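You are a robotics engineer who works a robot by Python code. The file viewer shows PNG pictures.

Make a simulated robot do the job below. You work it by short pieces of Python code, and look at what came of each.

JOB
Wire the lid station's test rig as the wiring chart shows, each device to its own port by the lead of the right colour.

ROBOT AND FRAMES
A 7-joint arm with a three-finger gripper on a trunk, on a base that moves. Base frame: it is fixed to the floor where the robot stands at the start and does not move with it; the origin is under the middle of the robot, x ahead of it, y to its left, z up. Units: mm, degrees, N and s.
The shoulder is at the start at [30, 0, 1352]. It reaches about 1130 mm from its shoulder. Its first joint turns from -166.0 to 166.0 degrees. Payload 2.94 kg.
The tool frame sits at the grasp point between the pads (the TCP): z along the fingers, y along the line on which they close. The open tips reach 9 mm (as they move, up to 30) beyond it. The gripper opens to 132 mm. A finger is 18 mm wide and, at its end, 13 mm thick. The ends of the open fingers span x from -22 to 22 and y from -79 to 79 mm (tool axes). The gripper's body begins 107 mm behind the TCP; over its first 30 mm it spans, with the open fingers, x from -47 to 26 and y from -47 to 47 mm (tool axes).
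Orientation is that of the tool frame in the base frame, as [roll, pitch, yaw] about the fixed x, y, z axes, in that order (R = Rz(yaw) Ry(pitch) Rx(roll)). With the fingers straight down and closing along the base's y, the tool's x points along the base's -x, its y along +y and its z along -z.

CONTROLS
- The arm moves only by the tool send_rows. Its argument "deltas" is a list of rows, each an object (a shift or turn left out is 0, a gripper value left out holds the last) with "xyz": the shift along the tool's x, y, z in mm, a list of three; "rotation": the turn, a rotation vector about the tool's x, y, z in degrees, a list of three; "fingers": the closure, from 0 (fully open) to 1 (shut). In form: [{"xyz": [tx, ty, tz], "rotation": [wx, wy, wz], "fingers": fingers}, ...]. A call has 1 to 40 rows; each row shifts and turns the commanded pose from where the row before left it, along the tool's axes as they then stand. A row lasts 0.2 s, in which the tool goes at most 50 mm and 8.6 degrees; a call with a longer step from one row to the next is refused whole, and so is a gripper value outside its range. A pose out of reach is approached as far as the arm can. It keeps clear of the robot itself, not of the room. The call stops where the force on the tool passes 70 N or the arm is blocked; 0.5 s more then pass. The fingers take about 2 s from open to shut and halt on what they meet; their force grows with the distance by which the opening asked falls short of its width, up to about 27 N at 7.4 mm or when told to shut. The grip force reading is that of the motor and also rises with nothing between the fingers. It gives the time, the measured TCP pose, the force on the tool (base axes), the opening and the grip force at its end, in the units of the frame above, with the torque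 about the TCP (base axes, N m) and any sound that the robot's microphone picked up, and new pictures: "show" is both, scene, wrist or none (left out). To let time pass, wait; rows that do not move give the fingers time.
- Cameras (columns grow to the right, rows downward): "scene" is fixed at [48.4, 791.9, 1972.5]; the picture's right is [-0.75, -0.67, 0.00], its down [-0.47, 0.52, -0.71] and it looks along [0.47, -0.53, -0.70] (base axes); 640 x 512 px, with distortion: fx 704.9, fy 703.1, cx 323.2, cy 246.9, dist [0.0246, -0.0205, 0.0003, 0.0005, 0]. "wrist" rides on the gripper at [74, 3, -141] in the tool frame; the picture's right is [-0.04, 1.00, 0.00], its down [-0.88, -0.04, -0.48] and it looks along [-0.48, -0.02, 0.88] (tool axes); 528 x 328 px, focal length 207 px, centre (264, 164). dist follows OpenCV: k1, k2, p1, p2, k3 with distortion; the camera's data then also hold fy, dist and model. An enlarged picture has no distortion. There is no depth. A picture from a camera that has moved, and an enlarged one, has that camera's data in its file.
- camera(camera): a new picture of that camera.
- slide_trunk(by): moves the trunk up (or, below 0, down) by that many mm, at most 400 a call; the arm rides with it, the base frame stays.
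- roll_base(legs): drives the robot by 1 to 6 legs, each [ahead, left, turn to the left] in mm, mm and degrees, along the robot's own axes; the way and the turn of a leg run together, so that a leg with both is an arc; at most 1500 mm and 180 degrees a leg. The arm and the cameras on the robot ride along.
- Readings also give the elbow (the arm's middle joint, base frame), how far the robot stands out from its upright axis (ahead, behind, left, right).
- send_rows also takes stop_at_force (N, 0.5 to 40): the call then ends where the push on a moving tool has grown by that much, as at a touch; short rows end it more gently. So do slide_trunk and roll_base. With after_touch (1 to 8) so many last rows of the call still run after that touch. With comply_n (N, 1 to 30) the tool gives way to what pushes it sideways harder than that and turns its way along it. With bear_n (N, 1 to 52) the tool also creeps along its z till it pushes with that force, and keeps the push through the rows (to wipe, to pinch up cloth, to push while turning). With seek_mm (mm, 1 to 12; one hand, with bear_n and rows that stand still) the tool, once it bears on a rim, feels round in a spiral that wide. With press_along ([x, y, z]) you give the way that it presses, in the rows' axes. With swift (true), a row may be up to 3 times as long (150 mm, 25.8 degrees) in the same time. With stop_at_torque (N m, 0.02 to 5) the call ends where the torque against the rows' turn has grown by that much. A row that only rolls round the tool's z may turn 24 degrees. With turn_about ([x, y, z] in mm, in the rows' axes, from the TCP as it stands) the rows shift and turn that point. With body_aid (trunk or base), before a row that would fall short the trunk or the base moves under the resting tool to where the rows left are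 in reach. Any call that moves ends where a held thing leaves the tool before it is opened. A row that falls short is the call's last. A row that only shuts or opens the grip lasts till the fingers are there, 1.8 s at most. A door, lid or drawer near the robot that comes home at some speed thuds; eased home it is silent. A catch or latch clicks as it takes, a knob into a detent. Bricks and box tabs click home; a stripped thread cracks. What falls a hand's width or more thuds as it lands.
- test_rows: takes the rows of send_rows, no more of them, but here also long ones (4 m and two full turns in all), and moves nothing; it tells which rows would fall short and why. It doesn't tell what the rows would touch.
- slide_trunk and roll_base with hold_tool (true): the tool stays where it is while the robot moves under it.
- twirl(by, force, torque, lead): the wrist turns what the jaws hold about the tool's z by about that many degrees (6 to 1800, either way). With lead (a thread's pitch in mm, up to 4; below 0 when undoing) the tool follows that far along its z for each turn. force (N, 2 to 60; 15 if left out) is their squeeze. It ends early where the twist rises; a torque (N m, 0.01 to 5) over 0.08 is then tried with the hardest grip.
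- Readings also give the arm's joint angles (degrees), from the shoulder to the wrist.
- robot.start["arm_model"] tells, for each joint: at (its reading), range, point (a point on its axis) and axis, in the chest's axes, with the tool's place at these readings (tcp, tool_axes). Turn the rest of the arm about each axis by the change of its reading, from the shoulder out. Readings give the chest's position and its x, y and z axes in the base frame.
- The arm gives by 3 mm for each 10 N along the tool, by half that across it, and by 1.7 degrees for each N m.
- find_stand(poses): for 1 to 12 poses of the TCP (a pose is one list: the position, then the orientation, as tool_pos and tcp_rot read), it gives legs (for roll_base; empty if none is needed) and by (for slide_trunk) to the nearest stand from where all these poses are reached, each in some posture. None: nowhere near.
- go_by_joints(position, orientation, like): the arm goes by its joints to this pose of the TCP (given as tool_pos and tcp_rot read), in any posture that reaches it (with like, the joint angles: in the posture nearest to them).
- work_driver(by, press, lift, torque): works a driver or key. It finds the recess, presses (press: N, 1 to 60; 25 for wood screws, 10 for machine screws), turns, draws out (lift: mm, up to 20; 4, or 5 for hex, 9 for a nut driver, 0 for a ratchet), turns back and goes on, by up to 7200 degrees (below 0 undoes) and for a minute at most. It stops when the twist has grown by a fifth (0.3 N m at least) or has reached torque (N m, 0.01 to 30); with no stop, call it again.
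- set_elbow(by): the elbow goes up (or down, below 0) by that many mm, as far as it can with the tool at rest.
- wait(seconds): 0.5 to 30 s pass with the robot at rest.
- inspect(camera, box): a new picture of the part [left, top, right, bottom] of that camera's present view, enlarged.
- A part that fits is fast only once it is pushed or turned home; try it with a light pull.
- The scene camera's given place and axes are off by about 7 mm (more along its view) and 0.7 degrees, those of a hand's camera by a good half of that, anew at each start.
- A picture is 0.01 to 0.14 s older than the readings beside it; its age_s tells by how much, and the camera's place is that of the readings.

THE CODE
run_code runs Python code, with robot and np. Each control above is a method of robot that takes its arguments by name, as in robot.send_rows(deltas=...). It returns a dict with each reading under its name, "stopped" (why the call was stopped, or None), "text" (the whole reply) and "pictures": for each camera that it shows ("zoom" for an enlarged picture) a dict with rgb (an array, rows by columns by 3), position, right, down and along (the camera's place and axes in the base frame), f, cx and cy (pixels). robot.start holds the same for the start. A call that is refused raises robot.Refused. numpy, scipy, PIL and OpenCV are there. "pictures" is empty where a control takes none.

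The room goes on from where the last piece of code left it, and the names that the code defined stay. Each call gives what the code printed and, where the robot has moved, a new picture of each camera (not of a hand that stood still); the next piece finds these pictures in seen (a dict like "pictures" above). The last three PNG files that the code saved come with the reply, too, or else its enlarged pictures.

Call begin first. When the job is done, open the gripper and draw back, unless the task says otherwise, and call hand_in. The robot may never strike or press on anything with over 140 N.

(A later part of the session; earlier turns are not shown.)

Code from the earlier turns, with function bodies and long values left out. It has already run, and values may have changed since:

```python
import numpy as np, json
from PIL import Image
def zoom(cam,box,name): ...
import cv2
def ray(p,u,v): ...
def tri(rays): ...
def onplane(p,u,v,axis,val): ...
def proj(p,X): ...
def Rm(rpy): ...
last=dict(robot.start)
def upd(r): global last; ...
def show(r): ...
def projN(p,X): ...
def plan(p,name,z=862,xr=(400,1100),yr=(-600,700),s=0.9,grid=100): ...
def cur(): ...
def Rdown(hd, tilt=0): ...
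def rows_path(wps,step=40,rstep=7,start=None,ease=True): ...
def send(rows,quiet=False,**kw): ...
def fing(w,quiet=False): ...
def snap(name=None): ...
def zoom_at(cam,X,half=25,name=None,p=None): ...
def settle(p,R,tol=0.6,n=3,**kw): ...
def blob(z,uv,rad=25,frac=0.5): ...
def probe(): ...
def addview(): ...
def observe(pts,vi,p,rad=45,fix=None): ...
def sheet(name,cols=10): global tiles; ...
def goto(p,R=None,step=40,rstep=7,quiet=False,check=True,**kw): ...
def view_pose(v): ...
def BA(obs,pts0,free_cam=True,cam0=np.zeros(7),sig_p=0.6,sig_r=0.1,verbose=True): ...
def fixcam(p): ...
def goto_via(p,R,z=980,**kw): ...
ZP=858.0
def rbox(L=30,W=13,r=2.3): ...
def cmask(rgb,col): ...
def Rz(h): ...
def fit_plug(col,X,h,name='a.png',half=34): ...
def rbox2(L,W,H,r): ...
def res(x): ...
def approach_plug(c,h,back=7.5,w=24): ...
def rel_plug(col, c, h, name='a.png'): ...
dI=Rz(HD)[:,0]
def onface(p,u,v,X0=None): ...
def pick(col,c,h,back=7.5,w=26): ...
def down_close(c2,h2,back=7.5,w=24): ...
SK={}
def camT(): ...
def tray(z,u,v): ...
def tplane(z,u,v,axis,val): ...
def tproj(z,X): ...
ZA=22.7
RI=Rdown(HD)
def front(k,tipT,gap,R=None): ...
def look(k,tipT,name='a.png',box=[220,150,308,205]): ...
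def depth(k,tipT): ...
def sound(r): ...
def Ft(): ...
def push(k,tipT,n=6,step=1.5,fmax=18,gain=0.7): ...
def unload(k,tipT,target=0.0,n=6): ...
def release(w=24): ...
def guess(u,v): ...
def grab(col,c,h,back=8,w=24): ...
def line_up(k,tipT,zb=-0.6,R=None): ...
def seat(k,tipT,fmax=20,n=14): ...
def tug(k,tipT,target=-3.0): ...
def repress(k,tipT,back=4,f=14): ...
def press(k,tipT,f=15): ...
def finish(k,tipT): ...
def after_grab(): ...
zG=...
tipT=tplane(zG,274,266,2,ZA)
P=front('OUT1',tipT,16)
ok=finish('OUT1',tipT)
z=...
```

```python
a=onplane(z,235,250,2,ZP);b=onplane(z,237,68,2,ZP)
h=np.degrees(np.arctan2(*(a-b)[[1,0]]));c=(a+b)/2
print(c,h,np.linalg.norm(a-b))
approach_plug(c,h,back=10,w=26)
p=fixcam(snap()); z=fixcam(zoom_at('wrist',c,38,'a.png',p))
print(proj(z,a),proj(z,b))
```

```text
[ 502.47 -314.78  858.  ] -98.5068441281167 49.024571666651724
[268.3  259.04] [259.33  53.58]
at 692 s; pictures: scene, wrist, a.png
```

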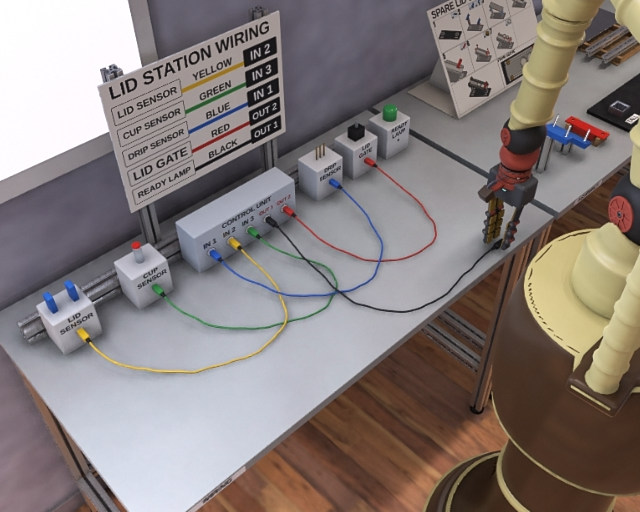

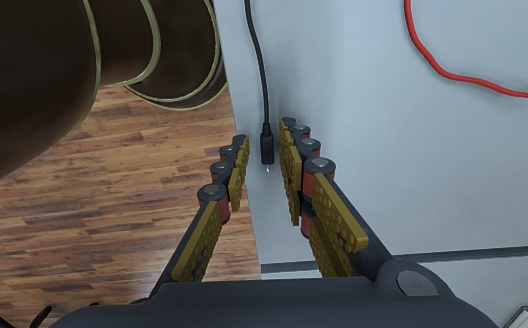

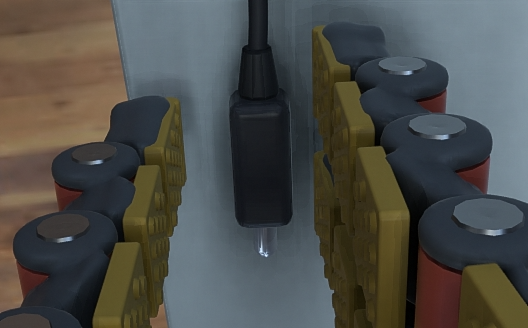

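```python
a=onplane(z,266,255,2,ZP);b=onplane(z,258,48,2,ZP)
h=np.degrees(np.arctan2(*(a-b)[[1,0]]));c=(a+b)/2
print(c,h,np.linalg.norm(a-b))
if down_close(c,h,back=10.0): zG=after_grab()
```

```text
[ 502.29 -313.59  858.  ] -98.81870526936714 49.10583393003099
rel [-9.48  2.66 38.27] dh -0.21870526936714896
t 695.7 pos [506.0, -306.1, 879.8] rot [-179.9, 0.0, 81.2] F [0.6, 0.4, 3.0] T [0.03, -0.02, -0.01] w 26.0 ff 0.2 stop stopped in row 10: the force on the tool changed by as much as was asked; the commanded pose now lies on the row's line, as far along as the tool got
t 697.7 pos [505.7, -304.3, 880.3] rot [-179.8, 0.0, 81.2] F [-0.1, 0.4, -0.8] T [0.0, 0.01, -0.02] w 13.0 ff 26.8 stop None
t 698.7 pos [505.2, -305.1, 911.7] rot [-179.8, 0.0, 81.2] F [-0.2, 0.7, -0.2] T [0.0, -0.01, 0.01] w 13.0 ff 27.2 stop None
at 699 s; pictures: scene, wrist, b.png, c.png
```

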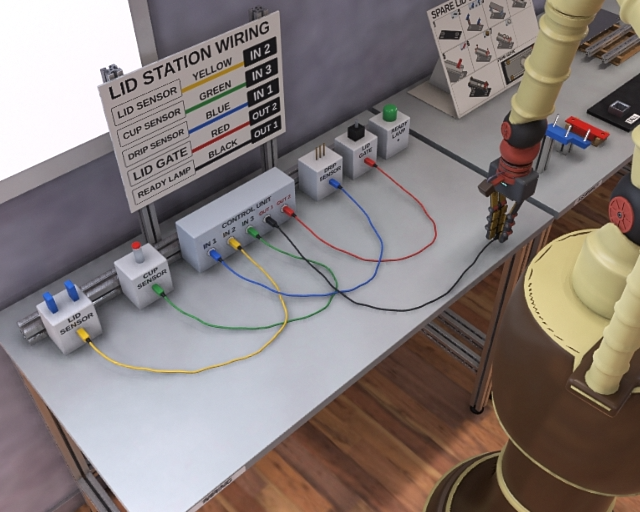

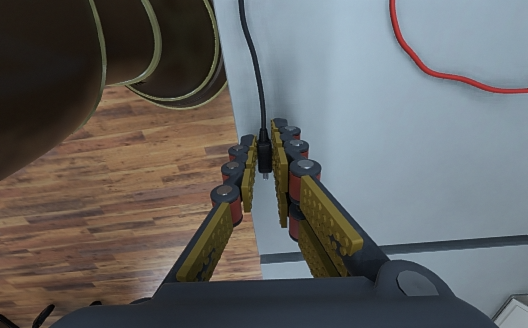

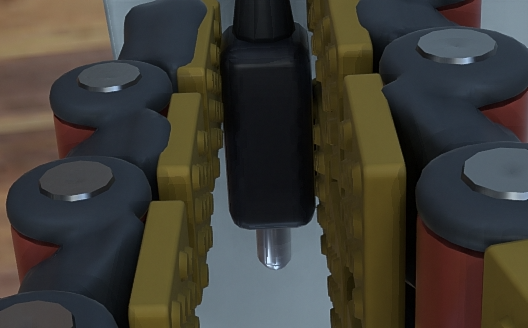

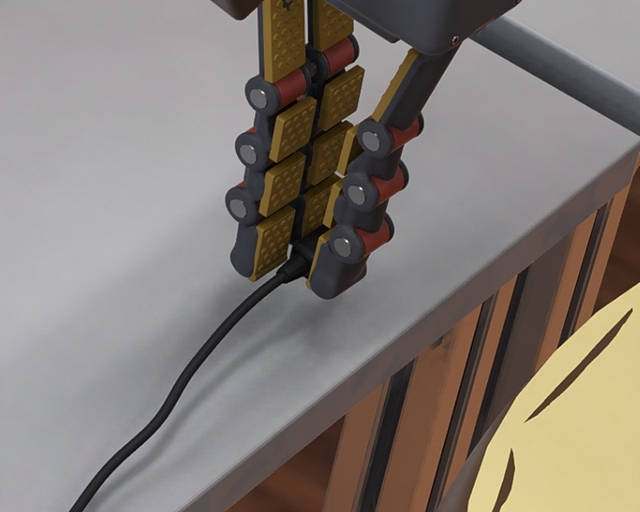

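```python
tipT=tplane(zG,275,266,2,ZA);print(tipT)
send(rows_path([([570,-290,1010],Rdown(-90)),([700,-370,1020],Rdown(-55)),([795,-425,970],Rdown(-20))],step=18,rstep=5))
goto(front('LAMP',tipT,25),RI,step=12)
send([{}]*2)
line_up('LAMP',tipT,zb=-1.0)
```

```text
[-33.31  -0.22  22.7 ]
t 704.5 pos [793.9, -424.4, 970.7] rot [-179.9, 0.6, 159.8] F [-0.2, -0.1, -1.0] T [-0.01, 0.03, 0.03] w 13.3 ff 26.8 stop None
t 706.2 pos [826.5, -431.8, 917.6] rot [179.8, -0.3, 174.4] F [-0.2, 0.7, 0.6] T [-0.01, 0.0, -0.01] w 13.3 ff 27.2 stop None
t 707.1 pos [826.7, -432.2, 917.1] rot [179.8, -0.3, 174.4] F [0.1, 0.4, -0.6] T [0.03, -0.01, 0.01] w 13.3 ff 26.9 stop None
hole-tip by face [-8.34 -1.59  0.85] by height [-8.27 -1.58  0.75] hole world [-0.03 -0.11 -0.1 ]
hole-tip by face [-3.78 -0.1   0.6 ] by height [-3.75 -0.1   0.56] hole world [-0.06 -0.49 -0.04]
t 712.4 pos [852.5, -434.7, 918.9] rot [179.3, -0.4, 175.0] F [-3.2, 1.4, 1.5] T [0.07, 0.04, 0.07] w 13.3 ff 27.1 stop stopped in row 9: the force on the tool changed by as much as was asked; the commanded pose now lies on the row's line, as far along as the tool got
depth [1.33 0.03 0.64] F [ 3.32  1.13 -1.46]
at 712 s; pictures: scene, wrist, a.png, b.png
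```

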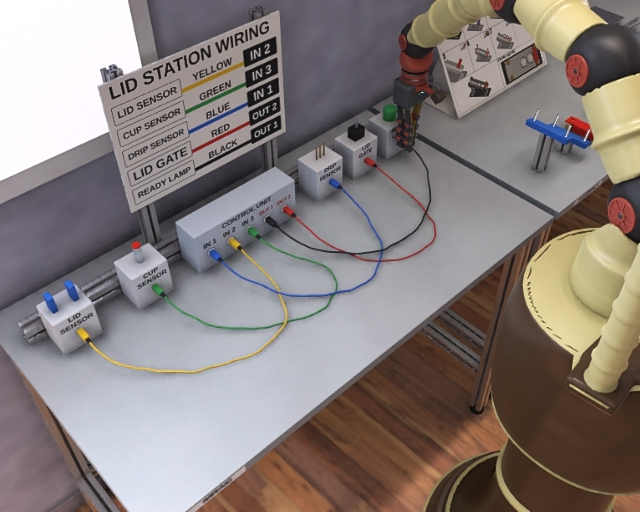

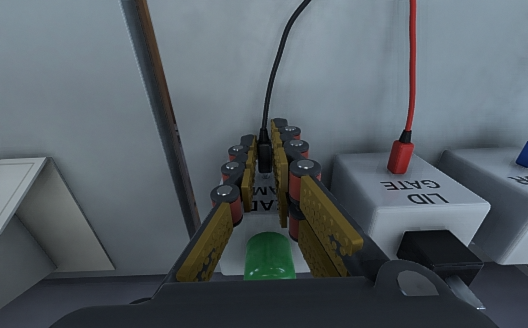

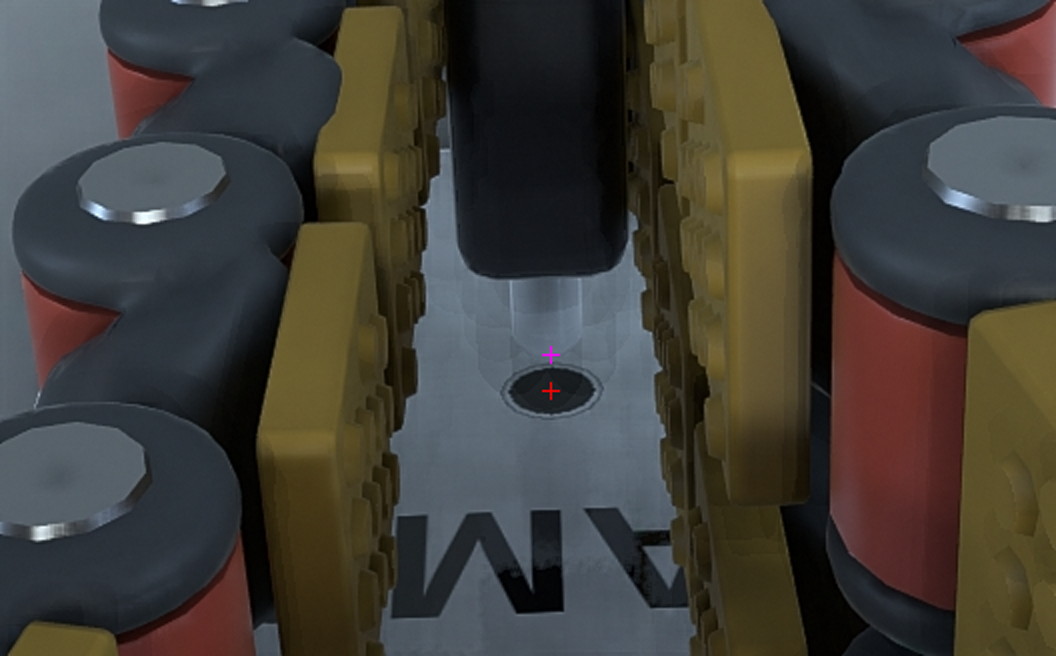

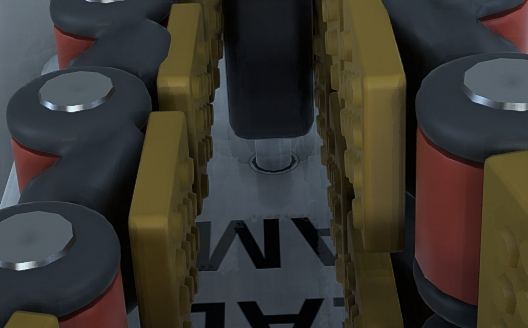

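```python
ok=finish('LAMP',tipT);print(ok)
```

```text
depth [1.38 0.1  0.58] F tool [ 3.6  -0.2  -1.07] []
depth [2.72 1.4  0.62] F tool [ 6.95  1.22 -2.12] []
depth [3.14 1.34 0.61] F tool [ 7.72  0.94 -0.88] []
depth [3.68 0.5  1.25] F tool [ 9.01 -0.49 -1.06] []
depth [4.18 0.54 1.25] F tool [11.76 -0.02 -0.82] []
depth [ 7.61 -0.24 -0.09] F tool [ 8.14 -1.01 -0.1 ] ['heard: snap']
depth [ 8.11 -0.19 -0.09] F tool [ 9.71 -1.55 -0.28] []
depth [ 8.2  -0.48 -0.25] F tool [12.05 -0.14 -1.21] []
snap True
depth [ 8.23 -0.65 -0.36] F tool [16.03  1.19 -2.78] []
  depth [ 8.12 -0.54 -0.46] F tool [10.82 -0.65 -1.8 ] []
  depth [ 8.18 -0.55 -0.33] F tool [ 5.81 -0.03  0.87] []
  depth [ 8.2  -0.6  -0.36] F tool [-2.66  0.72  2.79] []
held True F [-0.88  1.93  4.51]
  depth [ 8.18 -0.61 -0.43] F tool [1.64 0.73 2.63] []
  depth [ 8.2  -0.56 -0.26] F tool [ 0.2  -0.02  0.2 ] []
t 730.7 pos [832.6, -432.8, 986.1] rot [179.5, -0.4, 174.9] F [-0.1, 0.0, 0.0] T [-0.02, -0.02, 0.03] w 24.1 ff 0.1 stop None
t 731.6 pos [834.7, -433.3, 987.0] rot [179.4, -0.5, 174.9] F [1.3, -1.2, 0.2] T [-0.02, -0.02, 0.01] w 40.0 ff 0.1 stop None
True
at 732 s; pictures: scene, wrist, a.png, b.png
```

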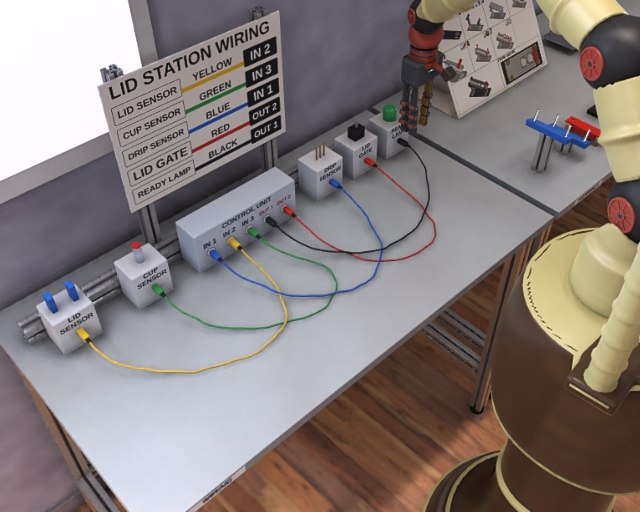

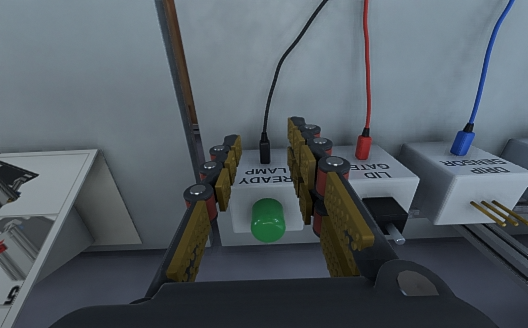

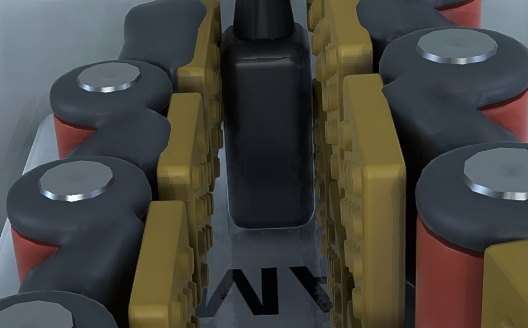

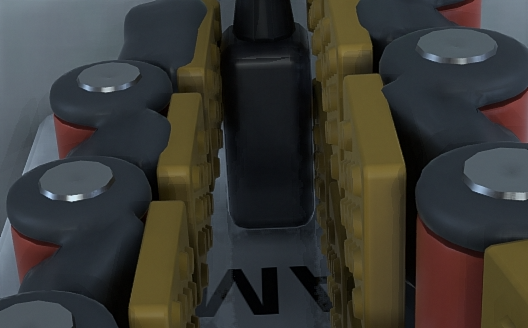

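```python
goto([720,-380,1060],Rdown(-5))
goto([600,-330,1150],Rdown(-5))
fing(132)
upd(robot.wait(seconds=3));print(last['text'])
T=[]
for k in ['LID','CUP','DRIP','GATE','LAMP','IN1','IN2','IN3','OUT1','OUT2']:
    zz=zoom_at('scene',SK[k]-10*dI+[0,0,10],42 )
    uv=proj(zz,SK[k]+[0,0,12])
    T.append(cv2.getRectSubPix(np.ascontiguousarray(zz['rgb']),(280,300),(float(uv[0]),float(uv[1]))))
Image.fromarray(np.vstack([np.hstack(T[:5]),np.hstack(T[5:])])).save('a.png')
zoom('scene',[30,80,460,400],'b.png')
```

```text
t 732.9 pos [716.8, -376.3, 1059.3] rot [-179.6, 0.3, 174.9] F [-0.1, -0.4, 0.3] T [0.01, 0.03, 0.0] w 40.0 ff 0.1 stop None
t 734.9 pos [599.6, -332.5, 1150.3] rot [179.8, -0.1, 175.0] F [-0.3, 0.2, -0.1] T [0.02, -0.04, 0.01] w 40.0 ff 0.1 stop None
t 737.5 pos [602.4, -334.4, 1147.7] rot [179.9, -0.1, 174.9] F [0.2, 0.2, -0.4] T [-0.02, 0.0, -0.01] w 131.5 ff 0.1 stop None
time: 740.5
tool_pos: [602.1, -334.3, 1147.7]
tcp_rot: [179.9, -0.1, 174.9]
contact_force: [-0.2, 0.1, 0.7]
mean force: [0.01, 0.14, 0.08]
torque: [-0.01, 0.01, 0.01]
grip_width: 131.5
finger_force: 0.0
joint angles: [28.0, -3.0, 32.2, 104.8, 0.2, 46.0, -23.3]
elbow: [312.5, -180.1, 1674.8]
trunk travel left (down, up): [-341.0, 199.0]
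robot x, y, heading: [164.8, -116.4, -0.2]
stands out: [505.0, 281.0, 272.0, 304.0]
chest position: [167.7, -117.3, 1276.2]
chest axes: [[1.0, -0.0026, -0.0032], [0.0026, 1.0, 0.0005], [0.0032, -0.0005, 1.0]]
at 741 s; pictures: scene, wrist, a.png, b.png
```

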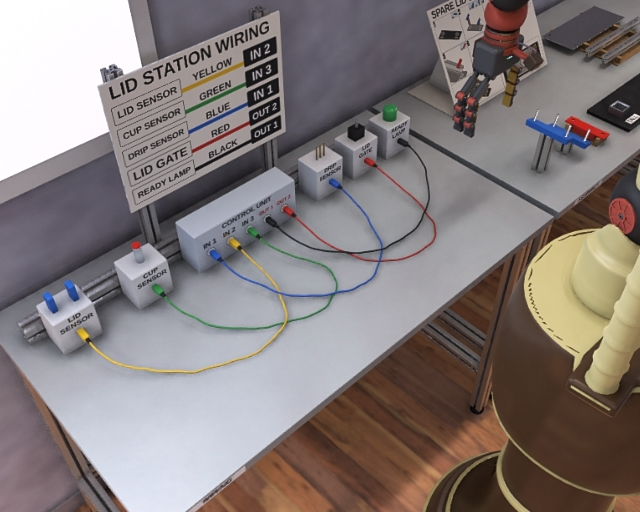

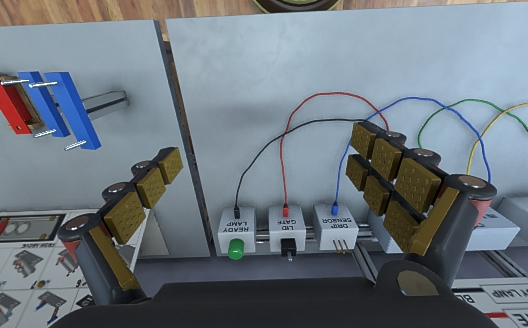

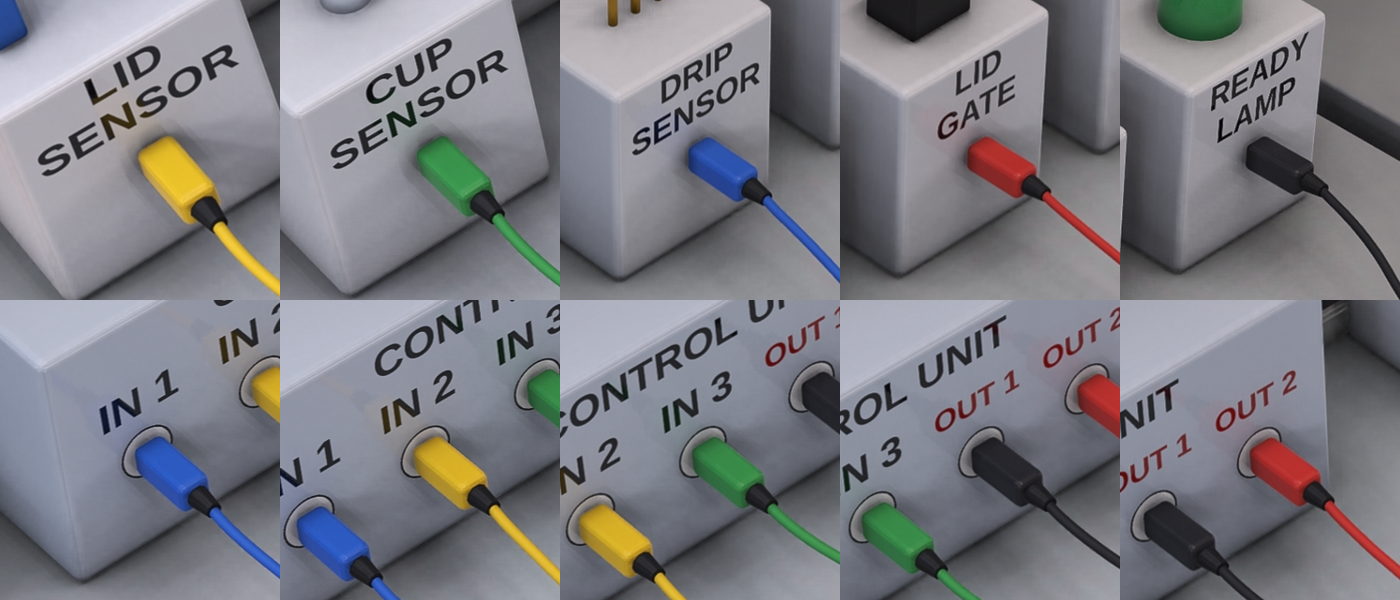

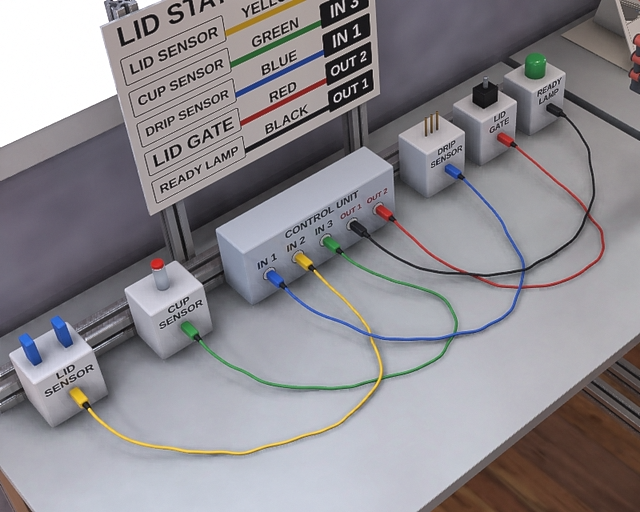

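Request:
hand_in()

```text
Handed in.
```

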